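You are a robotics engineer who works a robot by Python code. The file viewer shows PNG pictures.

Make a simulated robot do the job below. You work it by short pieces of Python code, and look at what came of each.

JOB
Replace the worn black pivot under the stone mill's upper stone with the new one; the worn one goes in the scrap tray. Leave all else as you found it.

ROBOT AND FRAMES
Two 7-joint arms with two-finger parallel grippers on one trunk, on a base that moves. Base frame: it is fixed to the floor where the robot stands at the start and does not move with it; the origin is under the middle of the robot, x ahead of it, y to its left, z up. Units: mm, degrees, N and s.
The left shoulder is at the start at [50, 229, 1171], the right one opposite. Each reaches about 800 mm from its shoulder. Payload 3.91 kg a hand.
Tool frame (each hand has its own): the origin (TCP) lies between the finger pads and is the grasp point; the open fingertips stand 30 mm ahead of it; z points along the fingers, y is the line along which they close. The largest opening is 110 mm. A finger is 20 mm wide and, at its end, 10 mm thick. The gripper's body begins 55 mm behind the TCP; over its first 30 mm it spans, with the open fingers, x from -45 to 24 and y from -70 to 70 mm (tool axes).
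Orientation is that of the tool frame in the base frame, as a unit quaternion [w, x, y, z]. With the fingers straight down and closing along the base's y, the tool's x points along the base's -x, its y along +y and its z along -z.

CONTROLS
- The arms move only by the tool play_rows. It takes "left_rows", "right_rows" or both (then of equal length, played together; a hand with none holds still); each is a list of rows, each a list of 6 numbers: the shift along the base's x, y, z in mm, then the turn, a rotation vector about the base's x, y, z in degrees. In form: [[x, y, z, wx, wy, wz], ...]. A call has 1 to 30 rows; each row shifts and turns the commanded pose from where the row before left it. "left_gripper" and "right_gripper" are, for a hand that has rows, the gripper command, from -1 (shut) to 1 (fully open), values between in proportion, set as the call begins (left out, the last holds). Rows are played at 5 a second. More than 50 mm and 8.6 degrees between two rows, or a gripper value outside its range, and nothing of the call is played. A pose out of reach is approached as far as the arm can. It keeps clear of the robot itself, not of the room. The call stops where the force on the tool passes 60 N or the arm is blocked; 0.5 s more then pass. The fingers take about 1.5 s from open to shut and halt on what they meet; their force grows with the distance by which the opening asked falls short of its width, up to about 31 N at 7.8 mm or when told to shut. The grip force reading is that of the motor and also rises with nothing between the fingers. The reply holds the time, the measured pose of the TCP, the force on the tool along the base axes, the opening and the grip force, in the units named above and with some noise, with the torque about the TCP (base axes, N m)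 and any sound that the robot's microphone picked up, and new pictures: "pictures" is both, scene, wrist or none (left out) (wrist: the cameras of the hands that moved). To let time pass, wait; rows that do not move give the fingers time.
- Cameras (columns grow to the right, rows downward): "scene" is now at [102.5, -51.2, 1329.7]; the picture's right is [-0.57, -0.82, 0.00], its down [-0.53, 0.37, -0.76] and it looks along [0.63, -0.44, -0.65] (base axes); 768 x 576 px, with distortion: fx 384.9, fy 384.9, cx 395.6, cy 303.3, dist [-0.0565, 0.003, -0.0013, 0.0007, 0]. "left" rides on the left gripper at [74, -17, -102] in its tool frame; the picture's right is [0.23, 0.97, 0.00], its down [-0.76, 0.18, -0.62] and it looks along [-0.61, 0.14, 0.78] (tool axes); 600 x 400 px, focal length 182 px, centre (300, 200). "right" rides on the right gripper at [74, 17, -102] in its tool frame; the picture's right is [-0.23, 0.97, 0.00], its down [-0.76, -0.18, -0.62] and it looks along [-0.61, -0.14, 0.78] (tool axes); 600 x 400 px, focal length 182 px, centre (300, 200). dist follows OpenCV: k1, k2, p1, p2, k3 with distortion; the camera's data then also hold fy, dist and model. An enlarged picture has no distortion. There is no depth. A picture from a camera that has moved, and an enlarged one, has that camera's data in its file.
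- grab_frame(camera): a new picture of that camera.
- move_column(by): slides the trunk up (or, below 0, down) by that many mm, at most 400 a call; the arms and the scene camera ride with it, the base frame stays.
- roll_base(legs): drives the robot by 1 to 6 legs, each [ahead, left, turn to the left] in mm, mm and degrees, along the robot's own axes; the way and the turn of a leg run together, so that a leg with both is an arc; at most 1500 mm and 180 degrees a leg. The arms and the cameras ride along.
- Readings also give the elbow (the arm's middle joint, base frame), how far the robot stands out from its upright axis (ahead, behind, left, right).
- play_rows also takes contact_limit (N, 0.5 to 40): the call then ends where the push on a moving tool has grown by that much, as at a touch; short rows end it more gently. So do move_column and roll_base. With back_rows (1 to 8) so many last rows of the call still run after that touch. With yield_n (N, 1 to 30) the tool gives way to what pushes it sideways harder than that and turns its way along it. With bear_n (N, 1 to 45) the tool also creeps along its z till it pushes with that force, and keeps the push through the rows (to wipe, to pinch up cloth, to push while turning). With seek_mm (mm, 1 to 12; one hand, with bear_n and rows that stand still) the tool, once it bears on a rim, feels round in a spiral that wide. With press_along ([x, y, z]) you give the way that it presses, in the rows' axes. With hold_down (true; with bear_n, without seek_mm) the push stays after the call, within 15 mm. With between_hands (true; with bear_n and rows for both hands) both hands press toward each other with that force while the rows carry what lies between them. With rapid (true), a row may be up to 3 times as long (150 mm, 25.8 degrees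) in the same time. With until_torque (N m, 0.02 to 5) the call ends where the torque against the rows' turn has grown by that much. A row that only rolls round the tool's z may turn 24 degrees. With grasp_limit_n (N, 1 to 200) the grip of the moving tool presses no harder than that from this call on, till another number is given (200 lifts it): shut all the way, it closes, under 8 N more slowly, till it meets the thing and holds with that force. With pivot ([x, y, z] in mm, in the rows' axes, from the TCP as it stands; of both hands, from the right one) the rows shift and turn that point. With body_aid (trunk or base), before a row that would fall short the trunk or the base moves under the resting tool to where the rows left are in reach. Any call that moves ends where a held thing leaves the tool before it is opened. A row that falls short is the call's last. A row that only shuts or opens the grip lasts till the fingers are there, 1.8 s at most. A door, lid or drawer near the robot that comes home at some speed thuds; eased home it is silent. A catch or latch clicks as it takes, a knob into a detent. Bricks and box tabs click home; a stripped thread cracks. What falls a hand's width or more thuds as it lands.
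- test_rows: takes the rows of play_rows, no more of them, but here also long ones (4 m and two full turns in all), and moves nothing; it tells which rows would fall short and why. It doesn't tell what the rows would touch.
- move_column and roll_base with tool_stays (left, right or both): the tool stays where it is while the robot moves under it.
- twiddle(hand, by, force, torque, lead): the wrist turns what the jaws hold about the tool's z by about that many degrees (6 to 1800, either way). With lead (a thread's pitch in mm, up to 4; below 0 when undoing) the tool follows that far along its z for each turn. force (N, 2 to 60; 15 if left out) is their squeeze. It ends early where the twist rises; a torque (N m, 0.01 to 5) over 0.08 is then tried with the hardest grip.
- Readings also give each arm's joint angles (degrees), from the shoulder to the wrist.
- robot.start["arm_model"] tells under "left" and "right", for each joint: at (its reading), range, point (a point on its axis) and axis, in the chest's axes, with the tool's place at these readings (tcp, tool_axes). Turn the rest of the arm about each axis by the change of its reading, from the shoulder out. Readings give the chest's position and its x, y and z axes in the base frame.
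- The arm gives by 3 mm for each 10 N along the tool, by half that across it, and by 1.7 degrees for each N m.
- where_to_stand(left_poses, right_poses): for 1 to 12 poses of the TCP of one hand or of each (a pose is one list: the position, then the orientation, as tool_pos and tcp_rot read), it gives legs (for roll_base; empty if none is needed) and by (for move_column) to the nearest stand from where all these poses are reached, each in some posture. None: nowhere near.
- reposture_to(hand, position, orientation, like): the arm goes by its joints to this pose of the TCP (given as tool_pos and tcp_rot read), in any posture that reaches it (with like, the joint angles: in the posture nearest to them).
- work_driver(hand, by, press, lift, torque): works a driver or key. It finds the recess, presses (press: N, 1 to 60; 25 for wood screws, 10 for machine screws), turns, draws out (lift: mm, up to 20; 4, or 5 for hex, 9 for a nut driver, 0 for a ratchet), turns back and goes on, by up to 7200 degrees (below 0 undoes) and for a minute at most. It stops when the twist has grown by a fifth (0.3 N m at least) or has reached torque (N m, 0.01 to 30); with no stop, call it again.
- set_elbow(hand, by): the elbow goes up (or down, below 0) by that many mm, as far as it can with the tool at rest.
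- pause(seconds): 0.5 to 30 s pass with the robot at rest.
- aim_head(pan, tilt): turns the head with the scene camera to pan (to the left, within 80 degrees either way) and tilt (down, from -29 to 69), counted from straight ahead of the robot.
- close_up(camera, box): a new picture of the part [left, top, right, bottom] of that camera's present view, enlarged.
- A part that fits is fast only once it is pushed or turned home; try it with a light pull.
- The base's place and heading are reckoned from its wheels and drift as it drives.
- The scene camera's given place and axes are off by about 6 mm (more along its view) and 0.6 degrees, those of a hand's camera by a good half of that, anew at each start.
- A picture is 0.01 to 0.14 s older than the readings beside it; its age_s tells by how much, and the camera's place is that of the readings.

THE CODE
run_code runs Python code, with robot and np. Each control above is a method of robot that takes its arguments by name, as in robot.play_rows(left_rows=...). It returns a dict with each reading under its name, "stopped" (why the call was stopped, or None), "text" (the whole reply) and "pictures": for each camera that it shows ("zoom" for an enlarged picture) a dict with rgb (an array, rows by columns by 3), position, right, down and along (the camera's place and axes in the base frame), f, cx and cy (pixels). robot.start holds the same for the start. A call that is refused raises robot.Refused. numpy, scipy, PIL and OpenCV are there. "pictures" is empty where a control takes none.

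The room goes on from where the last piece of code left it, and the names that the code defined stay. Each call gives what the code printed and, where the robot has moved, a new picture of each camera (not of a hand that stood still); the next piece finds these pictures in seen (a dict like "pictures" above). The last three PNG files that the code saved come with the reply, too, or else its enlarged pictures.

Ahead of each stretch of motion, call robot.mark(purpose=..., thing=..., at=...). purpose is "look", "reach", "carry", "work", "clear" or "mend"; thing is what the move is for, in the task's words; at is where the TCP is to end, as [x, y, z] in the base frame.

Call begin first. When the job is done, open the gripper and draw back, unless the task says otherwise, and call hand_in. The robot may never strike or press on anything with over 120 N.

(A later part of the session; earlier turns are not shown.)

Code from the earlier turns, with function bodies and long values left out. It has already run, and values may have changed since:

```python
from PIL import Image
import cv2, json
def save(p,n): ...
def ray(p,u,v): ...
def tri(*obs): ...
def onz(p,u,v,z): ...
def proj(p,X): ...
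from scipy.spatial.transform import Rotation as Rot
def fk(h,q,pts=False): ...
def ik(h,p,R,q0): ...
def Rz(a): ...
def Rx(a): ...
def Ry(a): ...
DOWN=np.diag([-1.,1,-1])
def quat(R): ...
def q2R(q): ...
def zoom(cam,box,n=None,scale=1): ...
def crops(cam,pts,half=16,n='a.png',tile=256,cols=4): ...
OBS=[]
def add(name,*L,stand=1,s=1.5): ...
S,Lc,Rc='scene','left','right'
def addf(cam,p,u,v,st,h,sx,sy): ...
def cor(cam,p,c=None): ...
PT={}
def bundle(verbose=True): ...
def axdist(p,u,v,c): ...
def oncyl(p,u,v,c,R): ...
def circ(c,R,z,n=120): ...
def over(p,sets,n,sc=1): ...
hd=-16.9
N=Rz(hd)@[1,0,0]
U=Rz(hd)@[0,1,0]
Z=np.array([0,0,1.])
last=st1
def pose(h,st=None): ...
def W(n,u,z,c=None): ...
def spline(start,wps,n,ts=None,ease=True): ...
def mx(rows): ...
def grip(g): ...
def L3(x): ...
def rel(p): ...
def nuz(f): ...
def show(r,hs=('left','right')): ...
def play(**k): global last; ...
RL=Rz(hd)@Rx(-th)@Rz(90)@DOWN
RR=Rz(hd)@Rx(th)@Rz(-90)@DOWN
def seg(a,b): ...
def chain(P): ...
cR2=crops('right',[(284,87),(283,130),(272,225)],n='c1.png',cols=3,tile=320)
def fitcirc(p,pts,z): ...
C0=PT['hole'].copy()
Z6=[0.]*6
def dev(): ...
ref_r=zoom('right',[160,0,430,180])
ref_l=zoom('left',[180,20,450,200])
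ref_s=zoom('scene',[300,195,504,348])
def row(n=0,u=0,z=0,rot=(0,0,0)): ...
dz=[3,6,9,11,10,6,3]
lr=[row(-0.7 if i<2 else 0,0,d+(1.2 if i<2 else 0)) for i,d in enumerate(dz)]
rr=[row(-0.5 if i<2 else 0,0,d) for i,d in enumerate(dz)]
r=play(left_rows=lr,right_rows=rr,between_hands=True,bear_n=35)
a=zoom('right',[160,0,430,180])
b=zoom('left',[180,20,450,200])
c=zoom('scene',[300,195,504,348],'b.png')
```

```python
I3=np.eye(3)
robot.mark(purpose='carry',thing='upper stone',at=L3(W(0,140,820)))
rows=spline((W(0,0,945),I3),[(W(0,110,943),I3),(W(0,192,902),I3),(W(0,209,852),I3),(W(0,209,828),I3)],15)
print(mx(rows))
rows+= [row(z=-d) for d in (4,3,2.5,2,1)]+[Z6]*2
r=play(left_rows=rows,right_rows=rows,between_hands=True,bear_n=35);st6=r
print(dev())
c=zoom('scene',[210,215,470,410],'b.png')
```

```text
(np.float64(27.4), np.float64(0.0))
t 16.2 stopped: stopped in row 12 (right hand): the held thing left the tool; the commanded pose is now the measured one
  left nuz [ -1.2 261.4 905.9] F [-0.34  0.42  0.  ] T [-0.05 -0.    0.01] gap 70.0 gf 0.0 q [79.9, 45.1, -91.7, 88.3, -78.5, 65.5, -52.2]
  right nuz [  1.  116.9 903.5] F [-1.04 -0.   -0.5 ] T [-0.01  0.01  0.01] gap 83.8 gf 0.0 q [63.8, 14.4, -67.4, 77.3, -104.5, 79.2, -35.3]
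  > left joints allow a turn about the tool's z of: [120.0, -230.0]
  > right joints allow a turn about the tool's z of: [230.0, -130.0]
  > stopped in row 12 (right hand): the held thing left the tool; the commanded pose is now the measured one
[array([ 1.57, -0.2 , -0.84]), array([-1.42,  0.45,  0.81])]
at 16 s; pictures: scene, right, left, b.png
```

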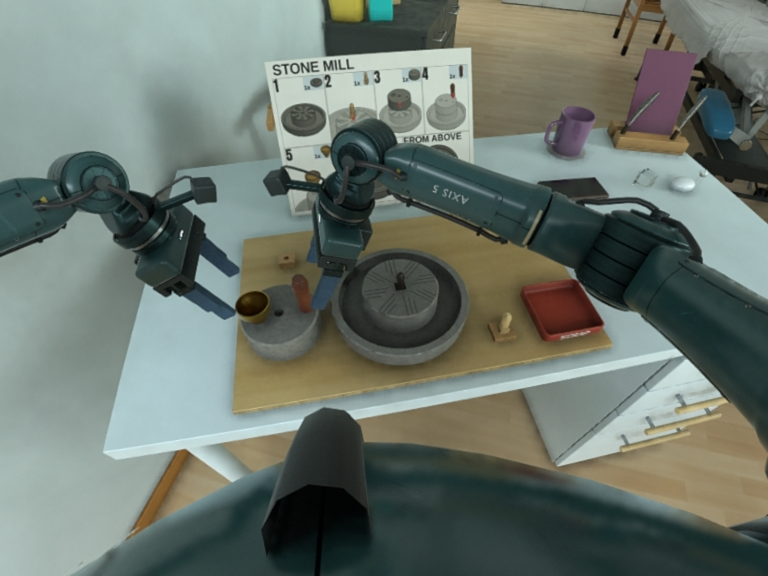

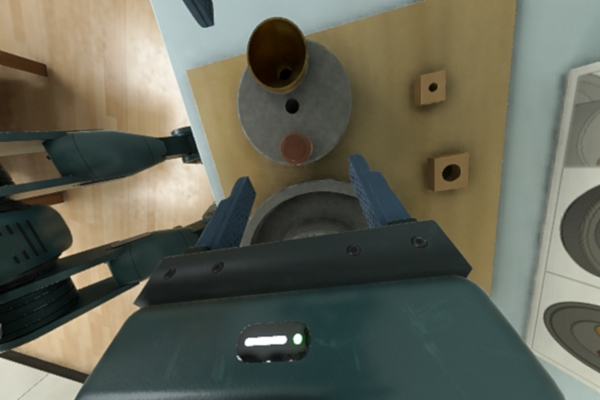

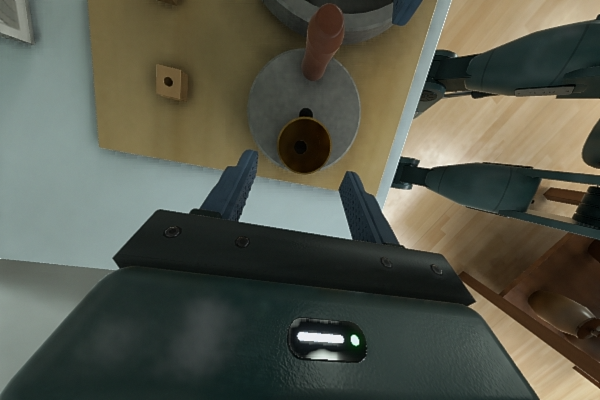

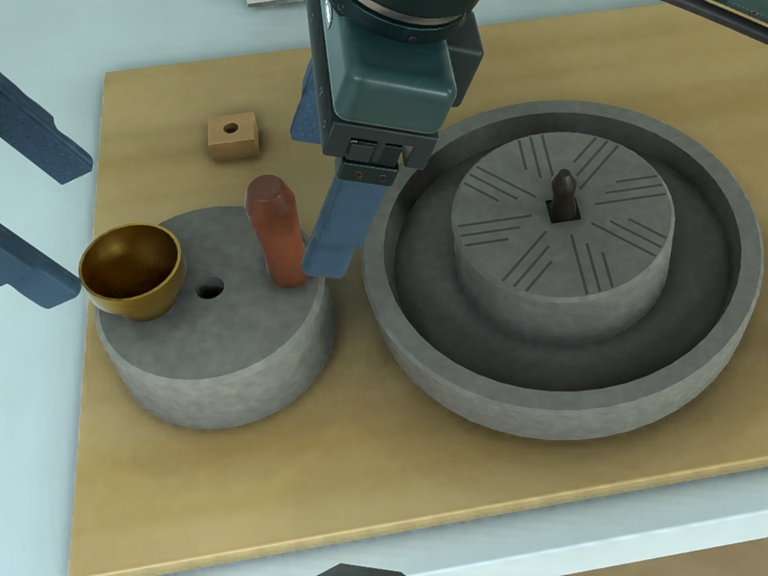

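```python
print(st6['text'][-400:]);print([k for k in st6 if 'sound' in k or 'hear' in k])
S3,L3p,R3=seen['scene'],seen['left'],seen['right']
sP=zoom('scene',[336,240,464,336],'a.png')
sQ=zoom('scene',[215,265,343,361],'b.png')
rQ=zoom('right',[180,10,420,170]);lQ=zoom('left',[170,0,440,180])
Image.fromarray(np.hstack([rQ['rgb'],lQ['rgb']])).save('c.png')
```

```text
30.0]
trunk travel left (down, up): [-392.0, 111.0]
robot x, y, heading: [157.7, -21.7, -16.8]
stands out: [565.0, 295.0, 497.0, 359.0]
chest position: [160.5, -23.0, 1172.3]
chest axes: [[0.9566, -0.2914, -0.0001], [0.2914, 0.9566, 0.0003], [0.0001, -0.0003, 1.0]]
head pan, tilt: [-10.1, 52.0]
stopped in row 12 (right hand): the held thing left the tool; the commanded pose is now the measured one
[]
at 16 s; pictures: a.png, b.png, c.png
```

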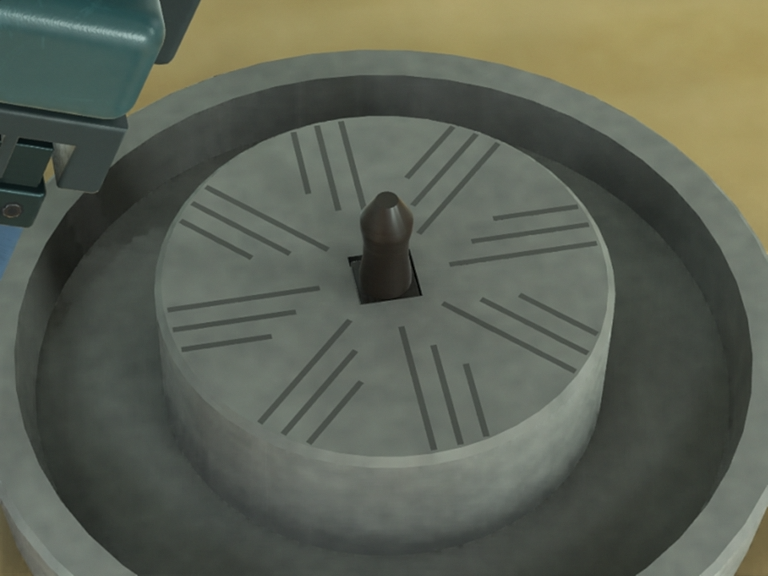

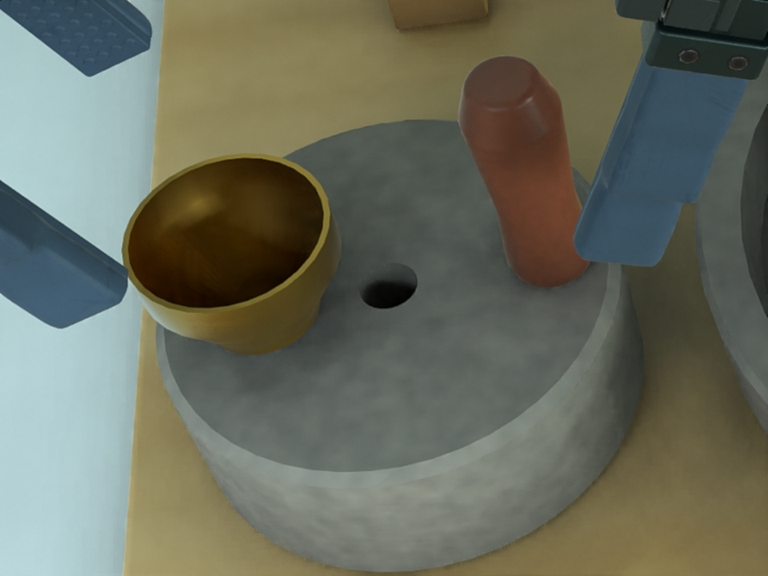

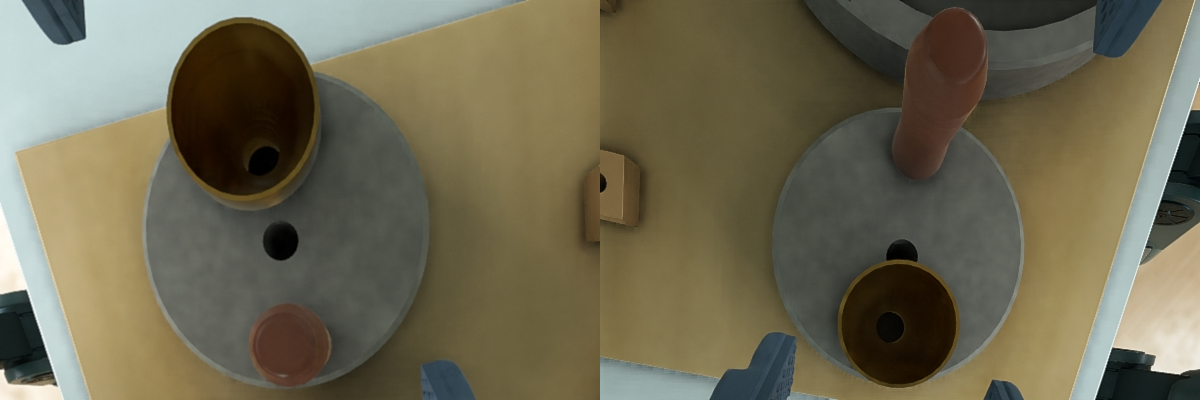

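```python
add('hole2',(S,sQ,388.5,285.5),(Rc,rQ,281,241),(Lc,lQ,302,256),s=1)
add('htop2',(S,sQ,501,82),(Rc,rQ,283,343),(Lc,lQ,354,46),s=2)
add('bNL',(Rc,rQ,16,151),s=1)
bundle()
for n in ('hole','hole2','htop','htop2','hop','ptip'): print(n,rel(PT[n]))
print('hop2',rel(tri((cor(S,sQ),227,233),(cor(Lc,lQ),299,323))[0]))
sPc=cor(S,sP)
for z in (836.5,837.5,838.5):
    print(z,fitcirc(sPc,[(160,285),(385,116),(610,280),(385,457),(560,390),(220,395)],z))
cs=[rel(onz(sPc,u,v,837.5)) for u,v in ((347,257),(360,304),(422,295))];print(cs,(cs[0]+cs[2])/2)
def ang(a,b): d=b-a;return round(float(np.degrees(np.arctan2(d[1],d[0]))),1)
g=lambda u,v:rel(onz(sPc,u,v,837.5))
print('grooves',ang(g(168,310),g(319,288)),ang(g(450,264),g(596,244)),ang(g(434,449),g(402,327)),ang(g(262,423),g(349,321)),ang(g(168,310),g(596,244)))
print('tip',axdist(sPc,387,199,C0),'head',axdist(sPc,360,221,C0),axdist(sPc,413.5,221,C0),'waist',axdist(sPc,363,248,C0),axdist(sPc,409,248,C0),'foot',axdist(sPc,359.5,275,C0),axdist(sPc,411.5,275,C0))
sN=zoom('scene',[460,285,588,381])
im=cv2.resize(sN['rgb'][130:380,140:390],None,fx=4,fy=4,interpolation=cv2.INTER_CUBIC);Image.fromarray(im).save('a.png')
im=cv2.resize(cR2[2]['rgb'][40:240,720:920],None,fx=4,fy=4,interpolation=cv2.INTER_CUBIC);Image.fromarray(im).save('b.png')
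im=cv2.resize(sP['rgb'][170:330,305:465],None,fx=5,fy=5,interpolation=cv2.INTER_CUBIC);Image.fromarray((255*(im/255.)**0.6).astype(np.uint8)).save('c.png')
def sub(p,x0,y0,sc):
    q=dict(p);q['f']=p['f']*sc;q['cx']=(p['cx']-x0+.5)*sc-.5;q['cy']=(p['cy']-y0+.5)*sc-.5;return q
sN4=sub(sN,140,130,4);rN4=sub(cR2[2],720,40,4);sP5=sub(sP,305,170,5)
```

```text
cost 35.2 n 150 base [ 2.24 -1.38 -0.03] finger [ 9.8 55.5 28.5]
scene [-3.39 -3.9   4.55 -0.08  0.4   0.4 ]
left [-1.31  1.88  1.15 -0.08  0.17 -0.13]
right [-0.1  -4.36 -1.8  -0.29  0.21 -0.4 ]
bFL [935.4 -60.7 767.9] [2.2 1.2 1.3]
bFR [ 756.3 -655.4  767.9] [2.  2.  1.3]
bNL [571.2  47.  767.9] [0.7 0.7 1.3]
bNR [ 393.3 -547.1  767.9] [0.8 1.  1.3]
hB [ 807.3 -222.1  790.9] [1.7 0.6 2.9]
hS [ 822.6 -121.8  785.9] [5.2 0.8 5.1]
hole [ 618.2 -260.1  888. ] [0.5 0.4 1.2]
hole2 [673.7 -70.2 820.4] [0.7 0.5 1.5]
hop [ 627.  -228.6  922.5] [1.8 0.8 2. ]
htop [ 605.3 -302.2  959.6] [0.6 0.5 1.2]
htop2 [ 663.2 -112.5  891.5] [0.6 0.6 1.3]
ptip [ 500.9 -392.   822.7] [0.5 0.5 1.3]
[('scene', 'bNL', 0, array([-0.8,  1.3])), ('left', 'bNL', 0, array([3.9, 4.1])), ('right', 'bNL', 0, array([ 3. , -1.3])), ('right', 'bNR', 0, array([-1.2, -1.5])), ('scene', 'bFR', 0, array([-3.1, -3. ])), ('left', 'ptip', 0, array([-0.9,  1.1])), ('right', 'hop', 1, array([0.3, 1.1])), ('left', 'htop', 0, array([4.1, 2.7])), ('left', 'hole', 1, array([-1. , -1.4])), ('right', 'hole2', 1, array([-1.1,  0.9])), ('left', 'hole2', 1, array([-1.2,  0.7])), ('right', 'htop2', 1, array([-0.3,  2.1]))]
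hole [ 2.00e-01 -2.00e-01  8.88e+02]
hole2 [ -1.9 197.6 820.4]
htop [ 2.000e-01 -4.420e+01  9.596e+02]
htop2 [4.000e-01 1.541e+02 8.915e+02]
hop [-4.000e-01  3.250e+01  9.225e+02]
ptip [ -73.6 -160.5  822.7]
hop2 [ -4.5 229.4 854.4]
836.5 (array([ 621.75, -261.52,   60.41]), np.float64(0.73))
837.5 (array([ 621.01, -261.1 ,   60.28]), np.float64(0.71))
838.5 (array([ 620.29, -260.71,   60.17]), np.float64(0.68))
[array([ 11.6,   8.7, 837.5]), array([ -5.5,   8.3, 837.5]), array([ -5.4,  -8.7, 837.5])] [  3.1   0.  837.5]
grooves -89.7 -90.4 0.3 -44.0 -89.1
tip (0.2, 871.6) head (7.2, 863.0) (-6.8, 863.4) waist (6.4, 852.4) (-5.8, 852.7) foot (7.3, 841.4) (-6.7, 841.7)
at 16 s; pictures: a.png, b.png, c.png
```

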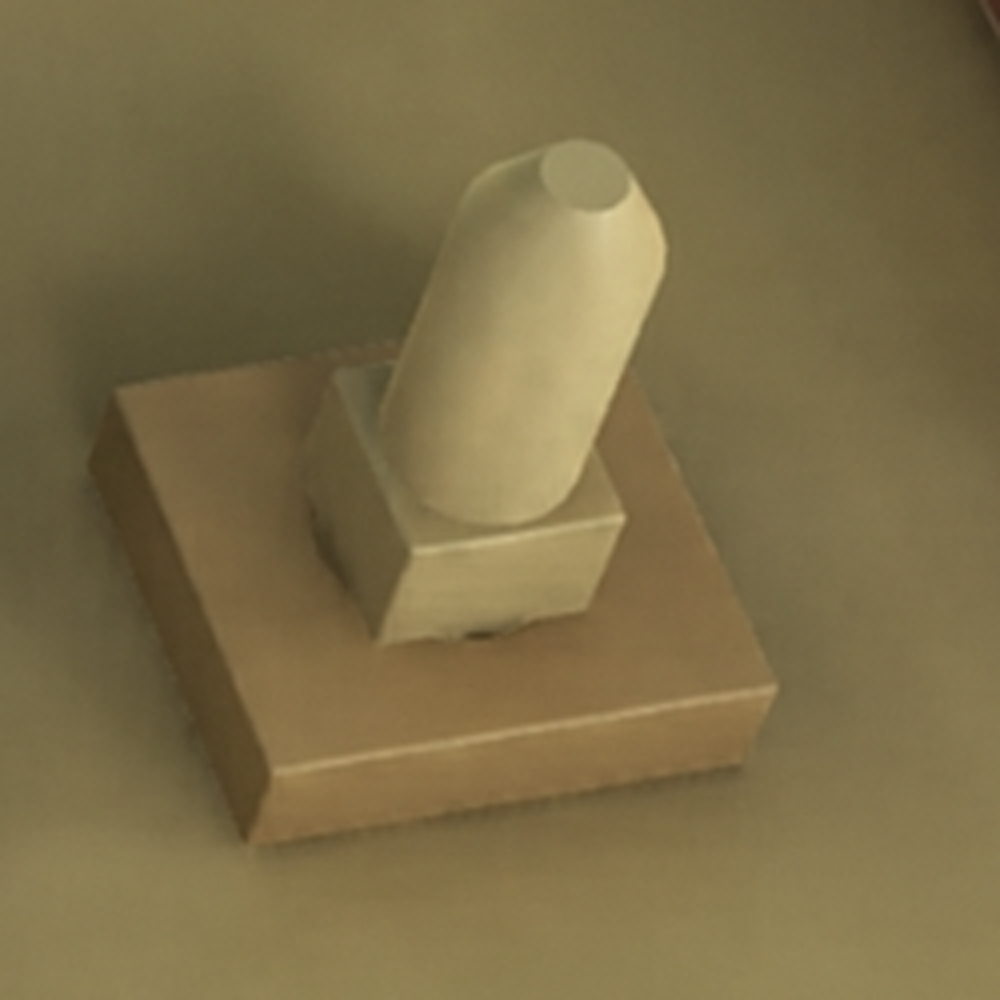

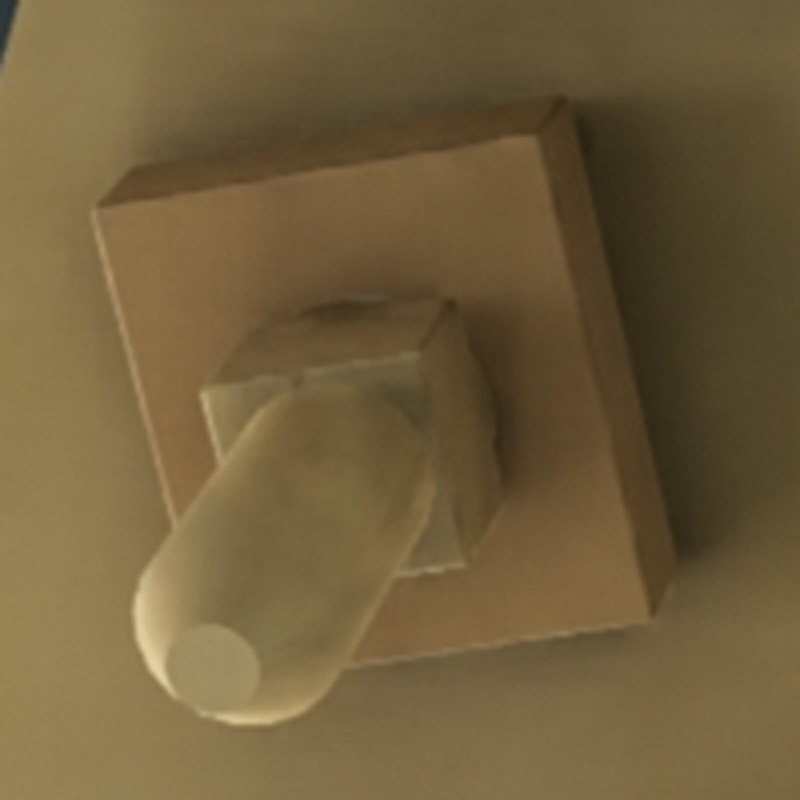

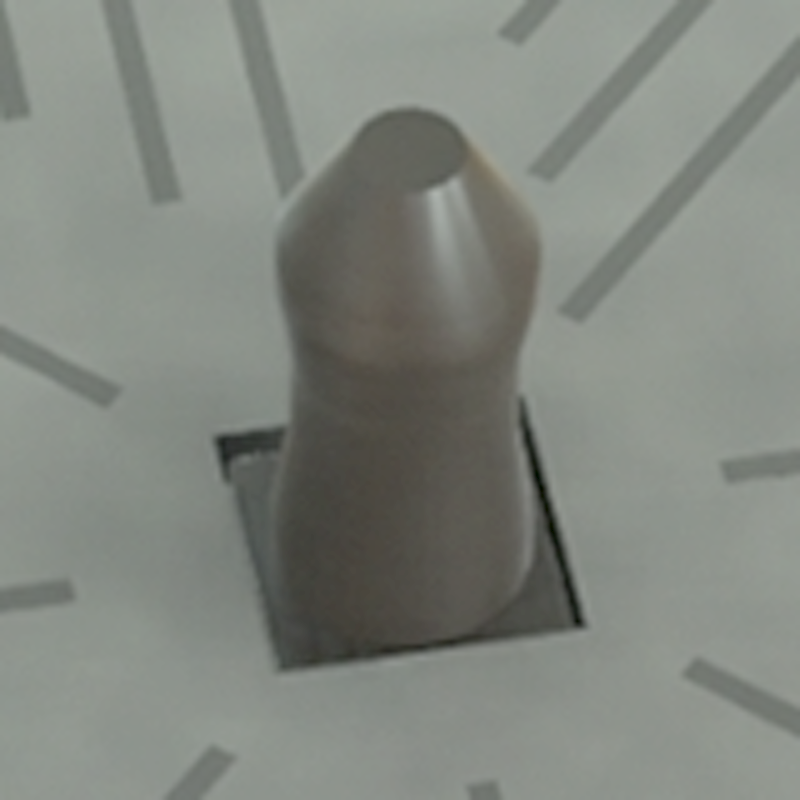

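```python
RV=Rz(hd)@Rz(-90)@DOWN
robot.mark(purpose='reach',thing='worn black pivot',at=L3(W(0.5,0,875)))
rr=spline(pose('right'),[(W(0.5,30,902),Rz(hd)@Rx(4)@Rz(-90)@DOWN),(W(0.5,0,887),RV)],7);print(mx(rr))
r=play(right_rows=rr,right_gripper=grip(40));st7=r
print(nuz(np.degrees(Rot.from_matrix(pose('right')[1]@RV.T).as_rotvec())))
rP=zoom('right',[225,130,375,230]);Image.fromarray(cv2.resize(rP['rgb'],None,fx=2,fy=2,interpolation=cv2.INTER_CUBIC)).save('a.png');rP2=sub(rP,0,0,2)
sP2=zoom('scene',[336,230,464,326],'b.png')
```

```text
(np.float64(22.3), np.float64(4.8))
t 18.3 stopped: None
  right nuz [ -2.4   2.1 886.9] F [-0.04 -0.22 -0.5 ] T [-0.    0.01 -0.01] gap 39.6 gf 0.0 q [69.0, 22.9, -76.1, 82.4, -109.9, 92.5, -33.4]
  > right joints allow a turn about the tool's z of: [220.0, -140.0]
[0.   0.   0.07]
at 18 s; pictures: scene, right, a.png, b.png
```

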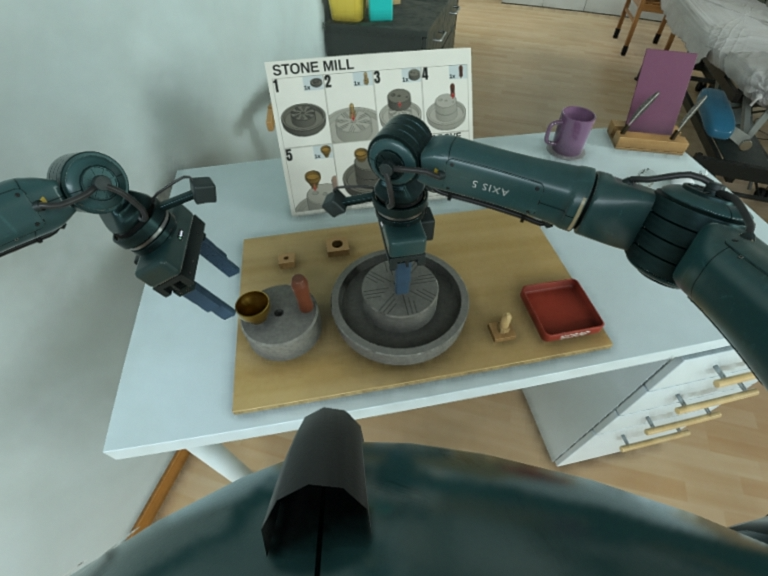

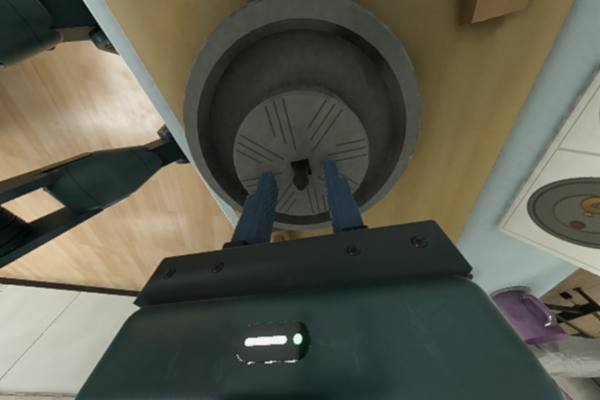

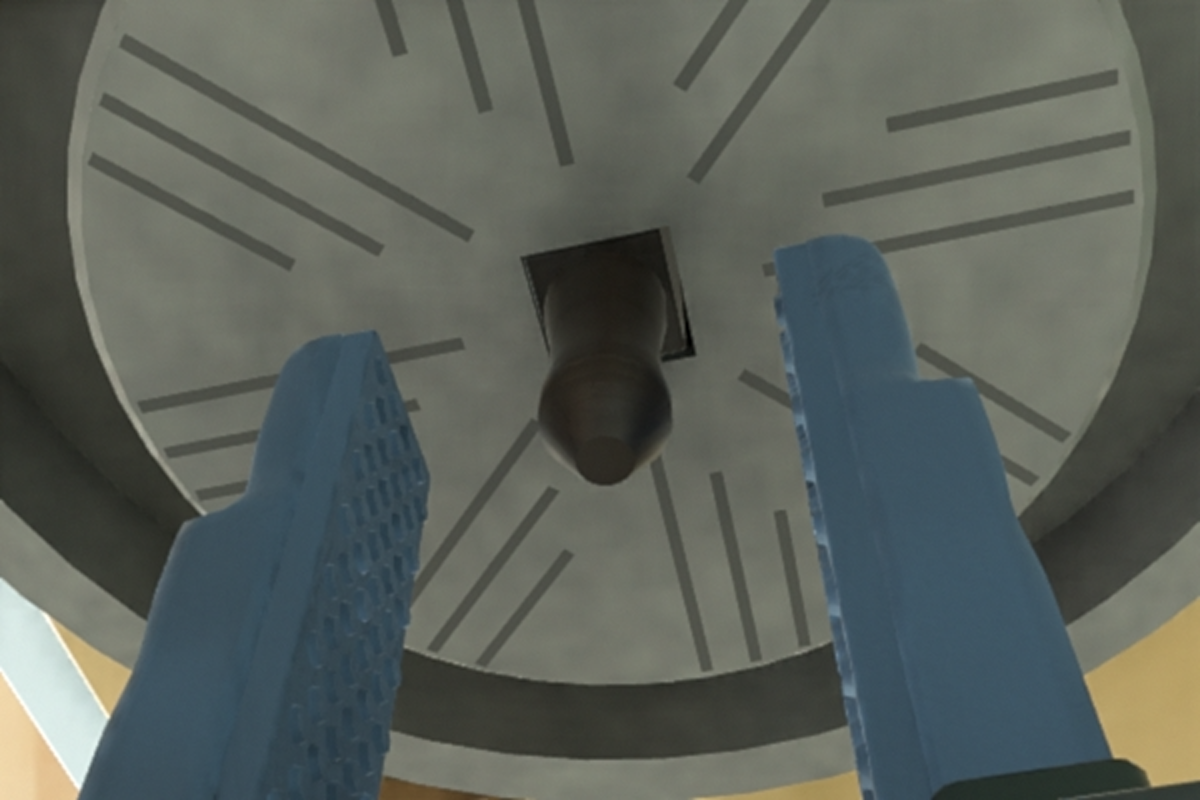

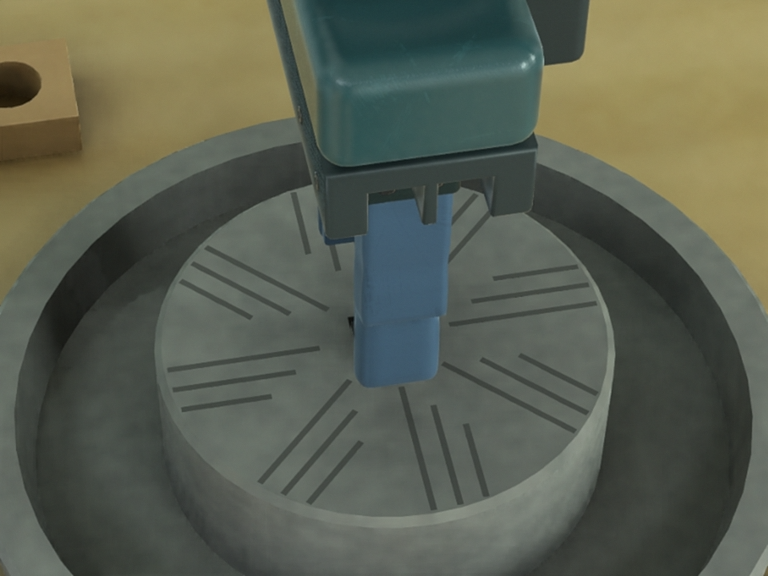

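```python
add('sFL',(S,sP5,214,437),(Rc,rP2,668,226),s=3)
add('sNL',(S,sP5,280,671),(Rc,rP2,520,257),s=3)
add('sFR',(S,sP5,524,397),(Rc,rP2,696,355),s=3)
add('wtip',(S,sP5,410,148),(Rc,rP2,604,461),s=3)
OBS[:]=[o for o in OBS if not (o[5]==0 and ((o[4]=='bNL' and o[0]!=S) or (o[4]=='bFR' and o[0]==S) or (o[4]=='htop' and o[0]==Lc)))]
bundle()
for n in ('sFL','sNL','sFR','wtip','ptip','hole','hole2'): print(n,rel(PT[n]))
SK=(PT['sNL']+PT['sFR'])/2;print('socket',rel(SK))
rc=cor(Rc,rP2);g=lambda u,v:rel(onz(rc,u,v,SK[2]))
print('grooves',ang(g(140,407),g(1133,197)),ang(g(824,200),g(1130,137)),ang(g(707,669),g(528,0)),ang(g(123,41),g(471,236)))
print('fingertips',rel(onz(rc,375,330,886.9-29)),rel(onz(rc,776,249,886.9-29)),rel(onz(rc,431,482,886.9-29)))
for nm,p,pts,z in (('scene',cor(S,sN4),((337,372),(415,551),(624,516)),790.7),('right',cor(Rc,rN4),((420,351),(202,390),(466,566)),790.7),('standS',cor(S,sN4),((117,390),(274,772),(778,684)),779.5),('standR',cor(Rc,rN4),((537,133),(95,208),(651,622)),779.5)):
    X=[rel(onz(p,u,v,z)) for u,v in pts];print(nm,X,ang(X[1],X[0]),ang(X[2],X[1]),ang(X[2],X[0]))
sT=zoom('scene',[500,260,628,356],'a.png')
```

```text
cost 28.8 n 158 base [ 2.33 -1.08 -0.03] finger [ 9.8 55.6 28.2]
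scene [-3.48 -4.13  3.88 -0.11  0.41  0.43]
left [-1.33  2.09  0.73 -0.07  0.16 -0.08]
right [-0.06 -4.05 -2.19 -0.25  0.19 -0.37]
bFL [935.3 -60.9 768.1] [2.2 1.2 1.2]
bFR [ 756.  -655.5  768.1] [1.9 1.9 1.2]
bNL [571.3  47.4 768.1] [0.7 0.7 1.2]
bNR [ 392.8 -547.   768.1] [0.8 1.  1.2]
hB [ 807.7 -222.2  790.6] [1.7 0.6 2.5]
hS [ 822.9 -121.8  785.7] [5.2 0.8 5. ]
hole [ 618.1 -260.1  888.2] [0.5 0.4 1. ]
hole2 [673.7 -70.1 820.6] [0.7 0.5 1.4]
hop [ 626.9 -228.6  922.7] [1.8 0.8 1.9]
htop [ 605.4 -302.1  959.6] [0.6 0.5 1.1]
htop2 [ 663.1 -112.5  891.8] [0.6 0.6 1.2]
ptip [ 500.6 -392.   822.7] [0.5 0.5 1.2]
sFL [ 629.2 -253.9  840.6] [0.6 0.6 1.2]
sFR [ 624.2 -270.3  840.2] [0.6 0.6 1.2]
sNL [ 612.9 -249.2  840.6] [0.6 0.6 1.2]
wtip [ 618.  -259.4  871.7] [0.5 0.6 1.1]
[('scene', 'bNL', 0, array([-1. ,  1.3])), ('right', 'bNR', 0, array([-0.8, -1.5])), ('left', 'ptip', 0, array([-0.4,  1.4])), ('left', 'hole', 1, array([-1. , -1.4])), ('right', 'hole2', 1, array([-1.2,  0.8])), ('left', 'hole2', 1, array([-1.2,  0.8])), ('right', 'htop2', 1, array([-0.3,  2. ]))]
sFL [  8.9   8.9 840.6]
sNL [ -8.    8.6 840.6]
sFR [  9.   -8.2 840.2]
wtip [-1.000e-01  4.000e-01  8.717e+02]
ptip [ -73.9 -160.6  822.7]
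hole [ 2.000e-01 -2.000e-01  8.882e+02]
hole2 [ -1.9 197.7 820.6]
socket [5.000e-01 2.000e-01 8.404e+02]
grooves 0.7 0.2 91.0 -44.7
fingertips [-21.7  12.3 857.9] [ 20.   12.4 857.9] [-21.7  -7.4 857.9]
scene [array([ -65.8, -152.7,  790.7]), array([ -81.2, -152.7,  790.7]), array([ -81.1, -168.1,  790.7])] 0.0 90.4 45.2
right [array([ -66.2, -152.8,  790.7]), array([ -82. , -153.1,  790.7]), array([ -66.7, -168.9,  790.7])] 1.1 134.1 88.2
standS [array([ -57.3, -141.6,  779.5]), array([ -90.4, -141.6,  779.5]), array([ -90. , -179. ,  779.5])] 0.0 90.6 48.8
standR [array([ -57.7, -142. ,  779.5]), array([ -90.5, -142. ,  779.5]), array([ -57.8, -179.5,  779.5])] 0.0 131.1 89.8
at 18 s; pictures: a.png
```

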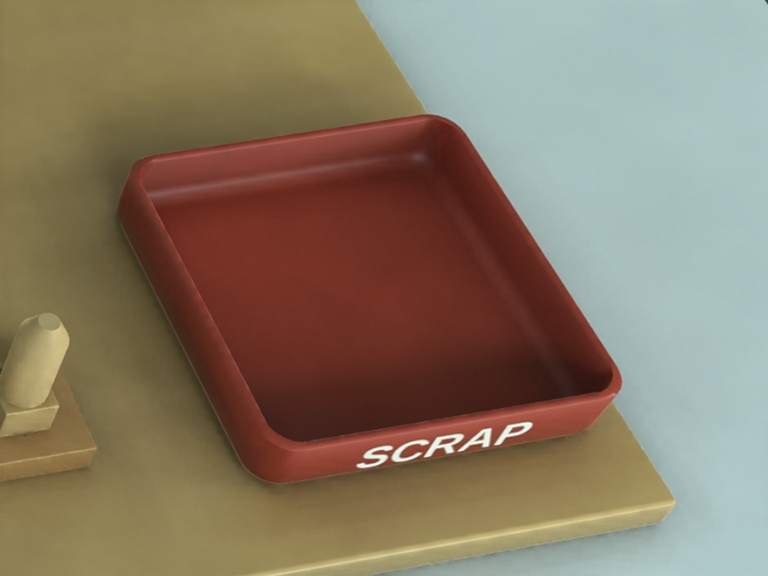

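```python
robot.mark(purpose='reach',thing='worn black pivot',at=L3(W(0,0.3,875)))
r=play(right_rows=[row(0.8,-0.9,-4),row(0.7,-0.8,-5),row(0.2,-0.2,-3)])
r=play(right_rows=[Z6],right_gripper=-1);st8=r
rG=zoom('right',[225,130,375,230],'a.png')
if 9<r['right_finger_gap']<16 and np.linalg.norm(r['right_wrist_force'])<10:
    robot.mark(purpose='work',thing='worn black pivot',at=L3(W(0,0.3,910)))
    r=play(right_rows=[row(z=d) for d in (2,4,5,5,5,5,5,4)],contact_limit=30);st9=r
    rH=zoom('right',[225,130,375,230],'b.png');sH=zoom('scene',[336,230,464,326],'c.png')
print([rel(onz(cor(S,sT),u,v,790)) for u,v in ((128,160),(450,108),(632,392),(278,452))])
```

```text
t 19.3 stopped: None
  right nuz [9.000e-01 4.000e-01 8.758e+02] F [ 0.26 -0.86 -0.2 ] T [-0.02 -0.03 -0.02] gap 39.6 gf 0.0 q [68.1, 22.9, -76.7, 81.3, -110.5, 91.1, -34.3]
  > right joints allow a turn about the tool's z of: [220.0, -140.0]
t 20.0 stopped: None
  right nuz [8.000e-01 3.000e-01 8.758e+02] F [-0.26 -0.18  0.  ] T [0.02 0.03 0.  ] gap 12.7 gf 31.0 q [68.1, 22.9, -76.7, 81.3, -110.5, 91.1, -34.3]
  > left_mean force: [0.07, 0.22, -0.17]
  > right_mean force: [-0.05, -0.36, -0.18]
  > right joints allow a turn about the tool's z of: [220.0, -140.0]
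t 22.0 stopped: None
  right nuz [ 1.300e+00 -6.000e-01  9.103e+02] F [0.71 0.42 0.  ] T [0.01 0.02 0.03] gap 12.6 gf 31.1 q [71.1, 23.3, -75.1, 83.1, -108.1, 94.7, -33.3]
  > right joints allow a turn about the tool's z of: [220.0, -140.0]
[array([   1.6, -223. ,  790. ]), array([   3.1, -330.6,  790. ]), array([-106.6, -330.5,  790. ]), array([-107., -223.,  790.])]
at 22 s; pictures: scene, right, a.png, b.png, c.png
```

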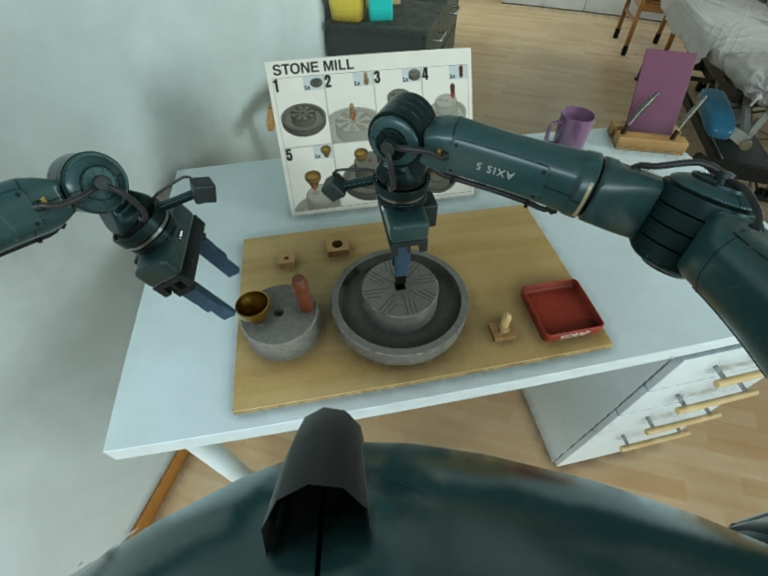

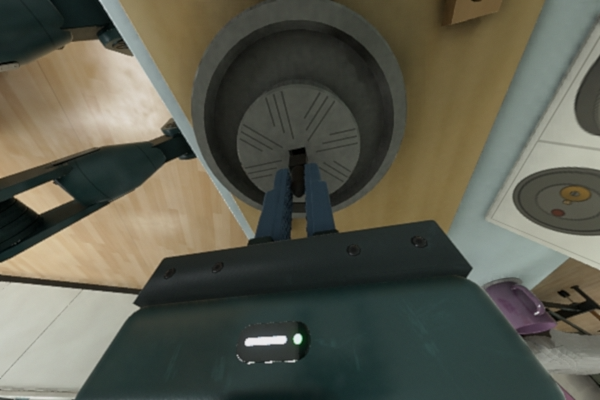

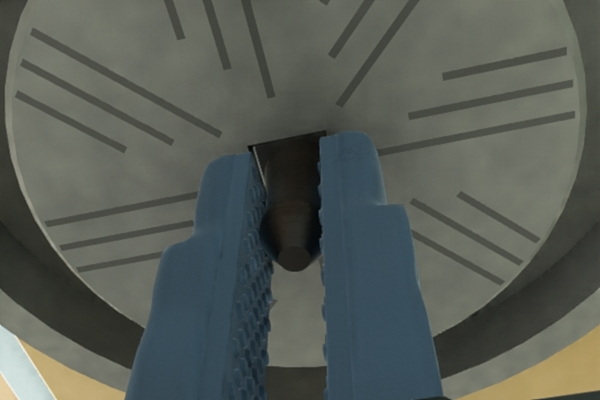

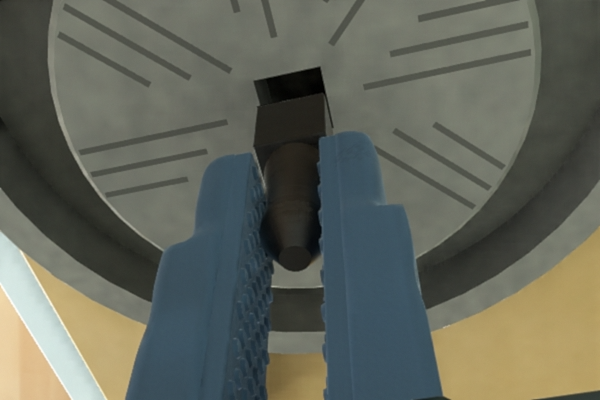

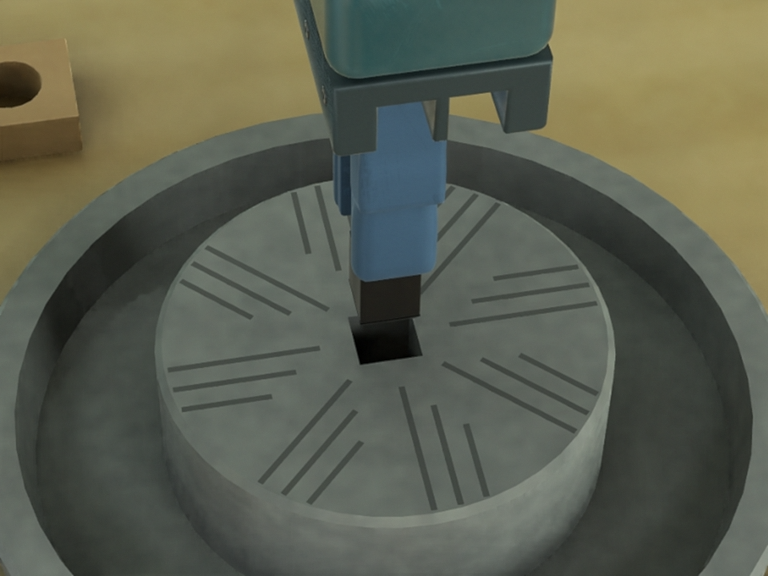

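```python
robot.mark(purpose='carry',thing='worn black pivot',at=L3(W(-52,-277,828)))
rr=spline(pose('right'),[(W(-18,-130,908),RV),(W(-48,-262,872),RV),(W(-52,-277,836),RV)],11);print(mx(rr))
r=play(right_rows=rr)
if r['stopped'] is None:
    r=play(right_rows=[row(z=-2)]*8,contact_limit=3)
a=zoom('scene',[500,255,628,351],'a.png')
```

```text
(np.float64(41.0), np.float64(0.0))
t 24.6 stopped: None
  right nuz [ -53.8 -275.6  835.9] F [ 0.61  0.39 -0.1 ] T [-0.01  0.02  0.  ] gap 12.6 gf 31.1 q [57.4, 62.5, -73.0, 92.3, -105.2, 78.5, -61.0]
  > right joints allow a turn about the tool's z of: [230.0, -110.0]
t 26.0 stopped: stopped in row 4 (right hand): the force on the tool changed by as much as was asked; the commanded pose now lies on the row's line, as far along as the tool got
  right nuz [ -52.7 -276.2  831.3] F [0.37 0.84 0.5 ] T [-0.    0.01 -0.02] gap 12.6 gf 30.7 q [57.1, 62.2, -73.1, 91.7, -105.4, 78.0, -61.3]
  > right joints allow a turn about the tool's z of: [230.0, -110.0]
  > stopped in row 4 (right hand): the force on the tool changed by as much as was asked; the commanded pose now lies on the row's line, as far along as the tool got
at 26 s; pictures: scene, right, a.png
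```

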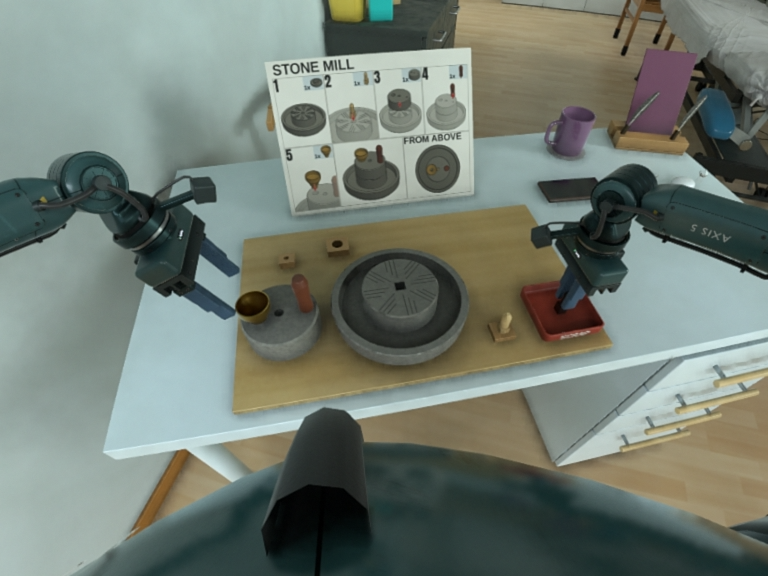

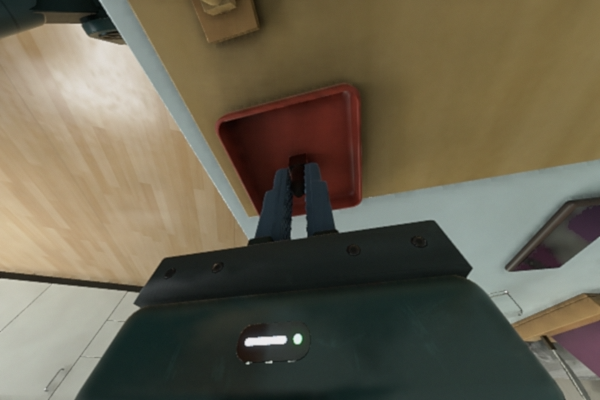

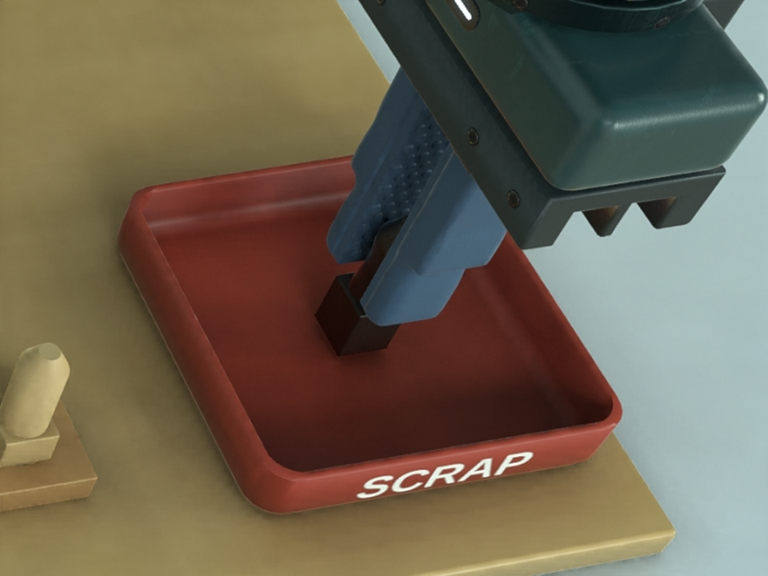

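```python
robot.mark(purpose='clear',thing='worn black pivot',at=L3(pose('right')[0]))
r=play(right_rows=[Z6],right_gripper=grip(40))
robot.mark(purpose='reach',thing='new pivot',at=L3(W(-73.9,-160.6,826.5)))
rr=spline(pose('right'),[(W(-54,-250,856),RV),(W(-72,-192,858),RV),(W(-73.9,-160.6,838),RV)],7);print(mx(rr))
r=play(right_rows=rr);st10=r
print(nuz(np.degrees(Rot.from_matrix(pose('right')[1]@RV.T).as_rotvec())))
rP=zoom('right',[225,130,375,230]);Image.fromarray(cv2.resize(rP['rgb'],None,fx=2,fy=2,interpolation=cv2.INTER_CUBIC)).save('a.png');rN2=sub(rP,0,0,2)
```

```text
t 26.7 stopped: None
  right nuz [ -52.2 -276.9  831.3] F [-0.57  0.14  0.1 ] T [-0.01 -0.    0.02] gap 40.6 gf 0.1 q [57.2, 62.0, -73.1, 91.4, -105.3, 78.0, -61.4]
  > left_mean force: [0.05, 0.1, -0.02]
  > right_mean force: [-0.03, 0.14, 0.15]
  > right joints allow a turn about the tool's z of: [230.0, -110.0]
(np.float64(27.1), np.float64(0.0))
t 28.6 stopped: None
  right nuz [ -72.9 -160.2  837.6] F [ 0.22  1.01 -0.4 ] T [ 0.01 -0.03  0.02] gap 40.6 gf 0.1 q [57.5, 52.9, -74.5, 103.3, -111.1, 83.8, -41.2]
  > right joints allow a turn about the tool's z of: [220.0, -130.0]
[0.   0.   0.07]
at 29 s; pictures: scene, right, a.png
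```

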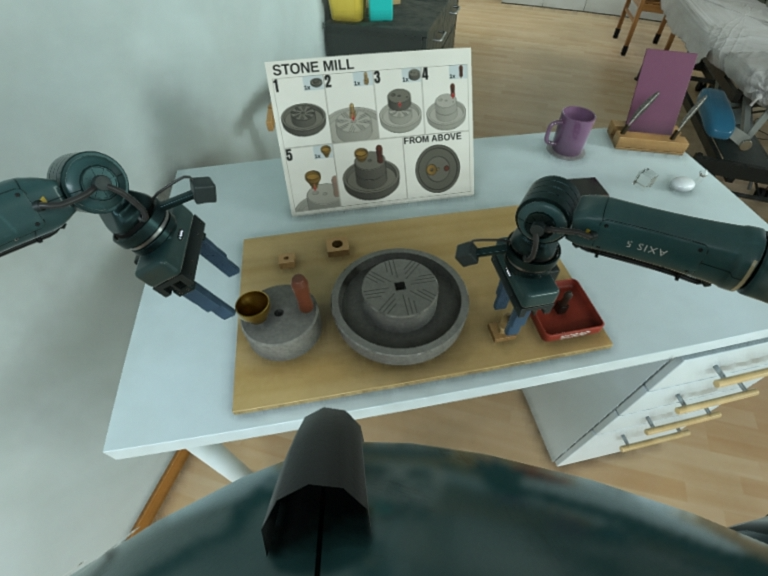

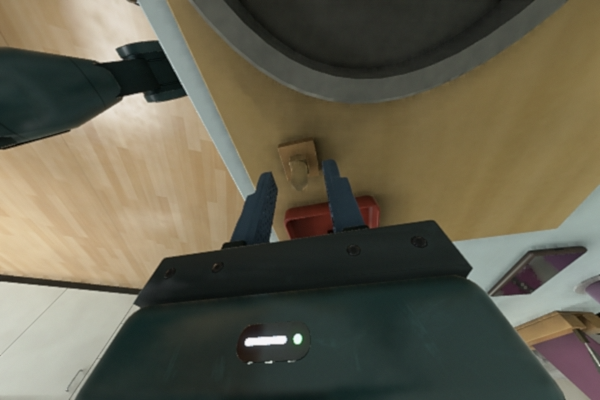

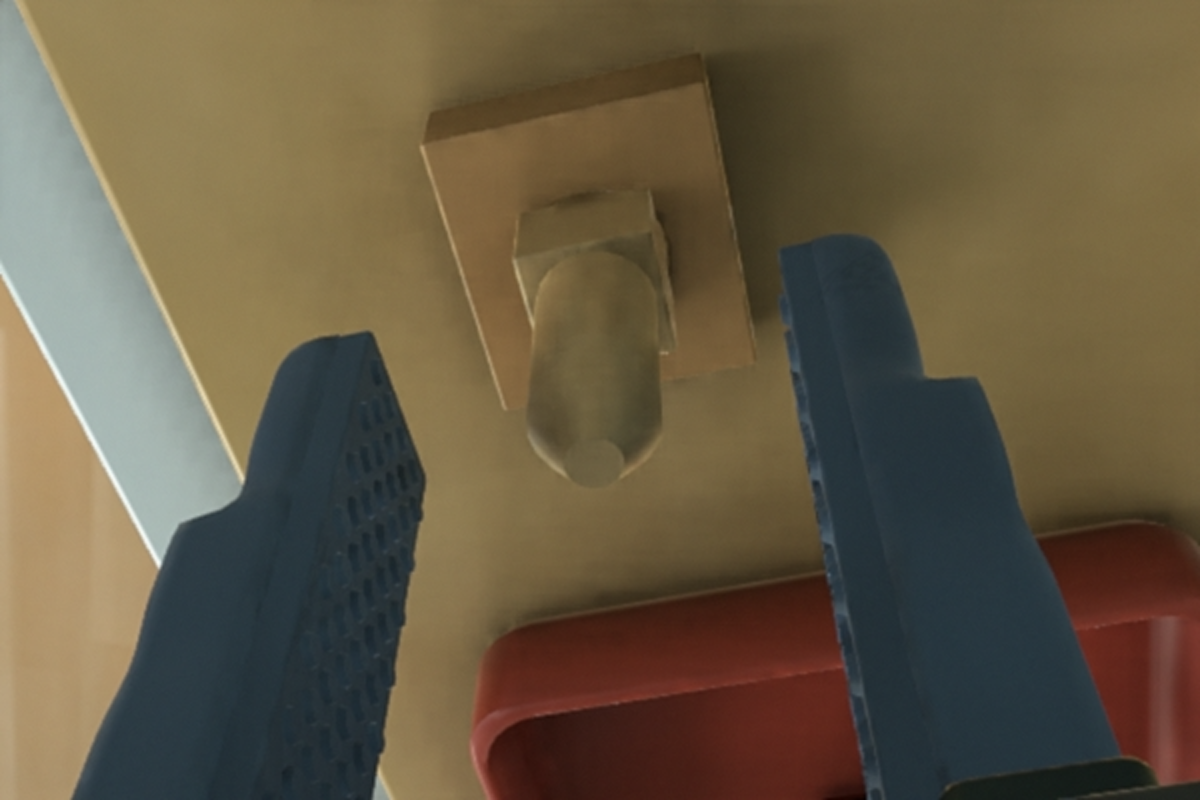

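```python
r=play(right_rows=[row(0.4,-0.7,-4),row(0.3,-0.6,-4),row(0,0,-2.5)])
r=play(right_rows=[Z6],right_gripper=-1);st11=r
rG2=zoom('right',[225,130,375,230],'a.png')
if 9<r['right_finger_gap']<16 and np.linalg.norm(r['right_wrist_force'])<10:
    robot.mark(purpose='carry',thing='new pivot',at=L3(W(0.8,0.3,876)))
    r=play(right_rows=[row(z=d) for d in (3,5,5,5)],contact_limit=20);st12=r
    rH2=zoom('right',[225,130,375,230],'b.png');sH2=zoom('scene',[450,275,578,371],'c.png')
```

```text
t 29.5 stopped: None
  right nuz [ -73.4 -161.1  828.6] F [0.46 0.56 0.2 ] T [-0.01  0.03  0.01] gap 40.6 gf 0.1 q [56.6, 52.6, -74.9, 102.0, -111.8, 82.5, -42.1]
  > right joints allow a turn about the tool's z of: [220.0, -130.0]
t 30.5 stopped: None
  right nuz [ -73.8 -161.1  828.4] F [-0.94  0.34  0.1 ] T [-0.    0.1   0.01] gap 12.6 gf 31.6 q [56.6, 52.6, -74.9, 102.0, -111.8, 82.5, -41.8]
  > left_mean force: [-0.08, -0.18, 0.19]
  > right_mean force: [-0.35, 0.06, 0.04]
  > right joints allow a turn about the tool's z of: [220.0, -130.0]
t 31.7 stopped: None
  right nuz [ -72.9 -161.3  844.9] F [ 0.38  0.12 -0.3 ] T [0.01 0.01 0.  ] gap 12.5 gf 30.7 q [58.1, 53.3, -73.9, 103.4, -110.4, 84.5, -41.5]
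  > right joints allow a turn about the tool's z of: [220.0, -130.0]
at 32 s; pictures: scene, right, a.png, b.png, c.png
```

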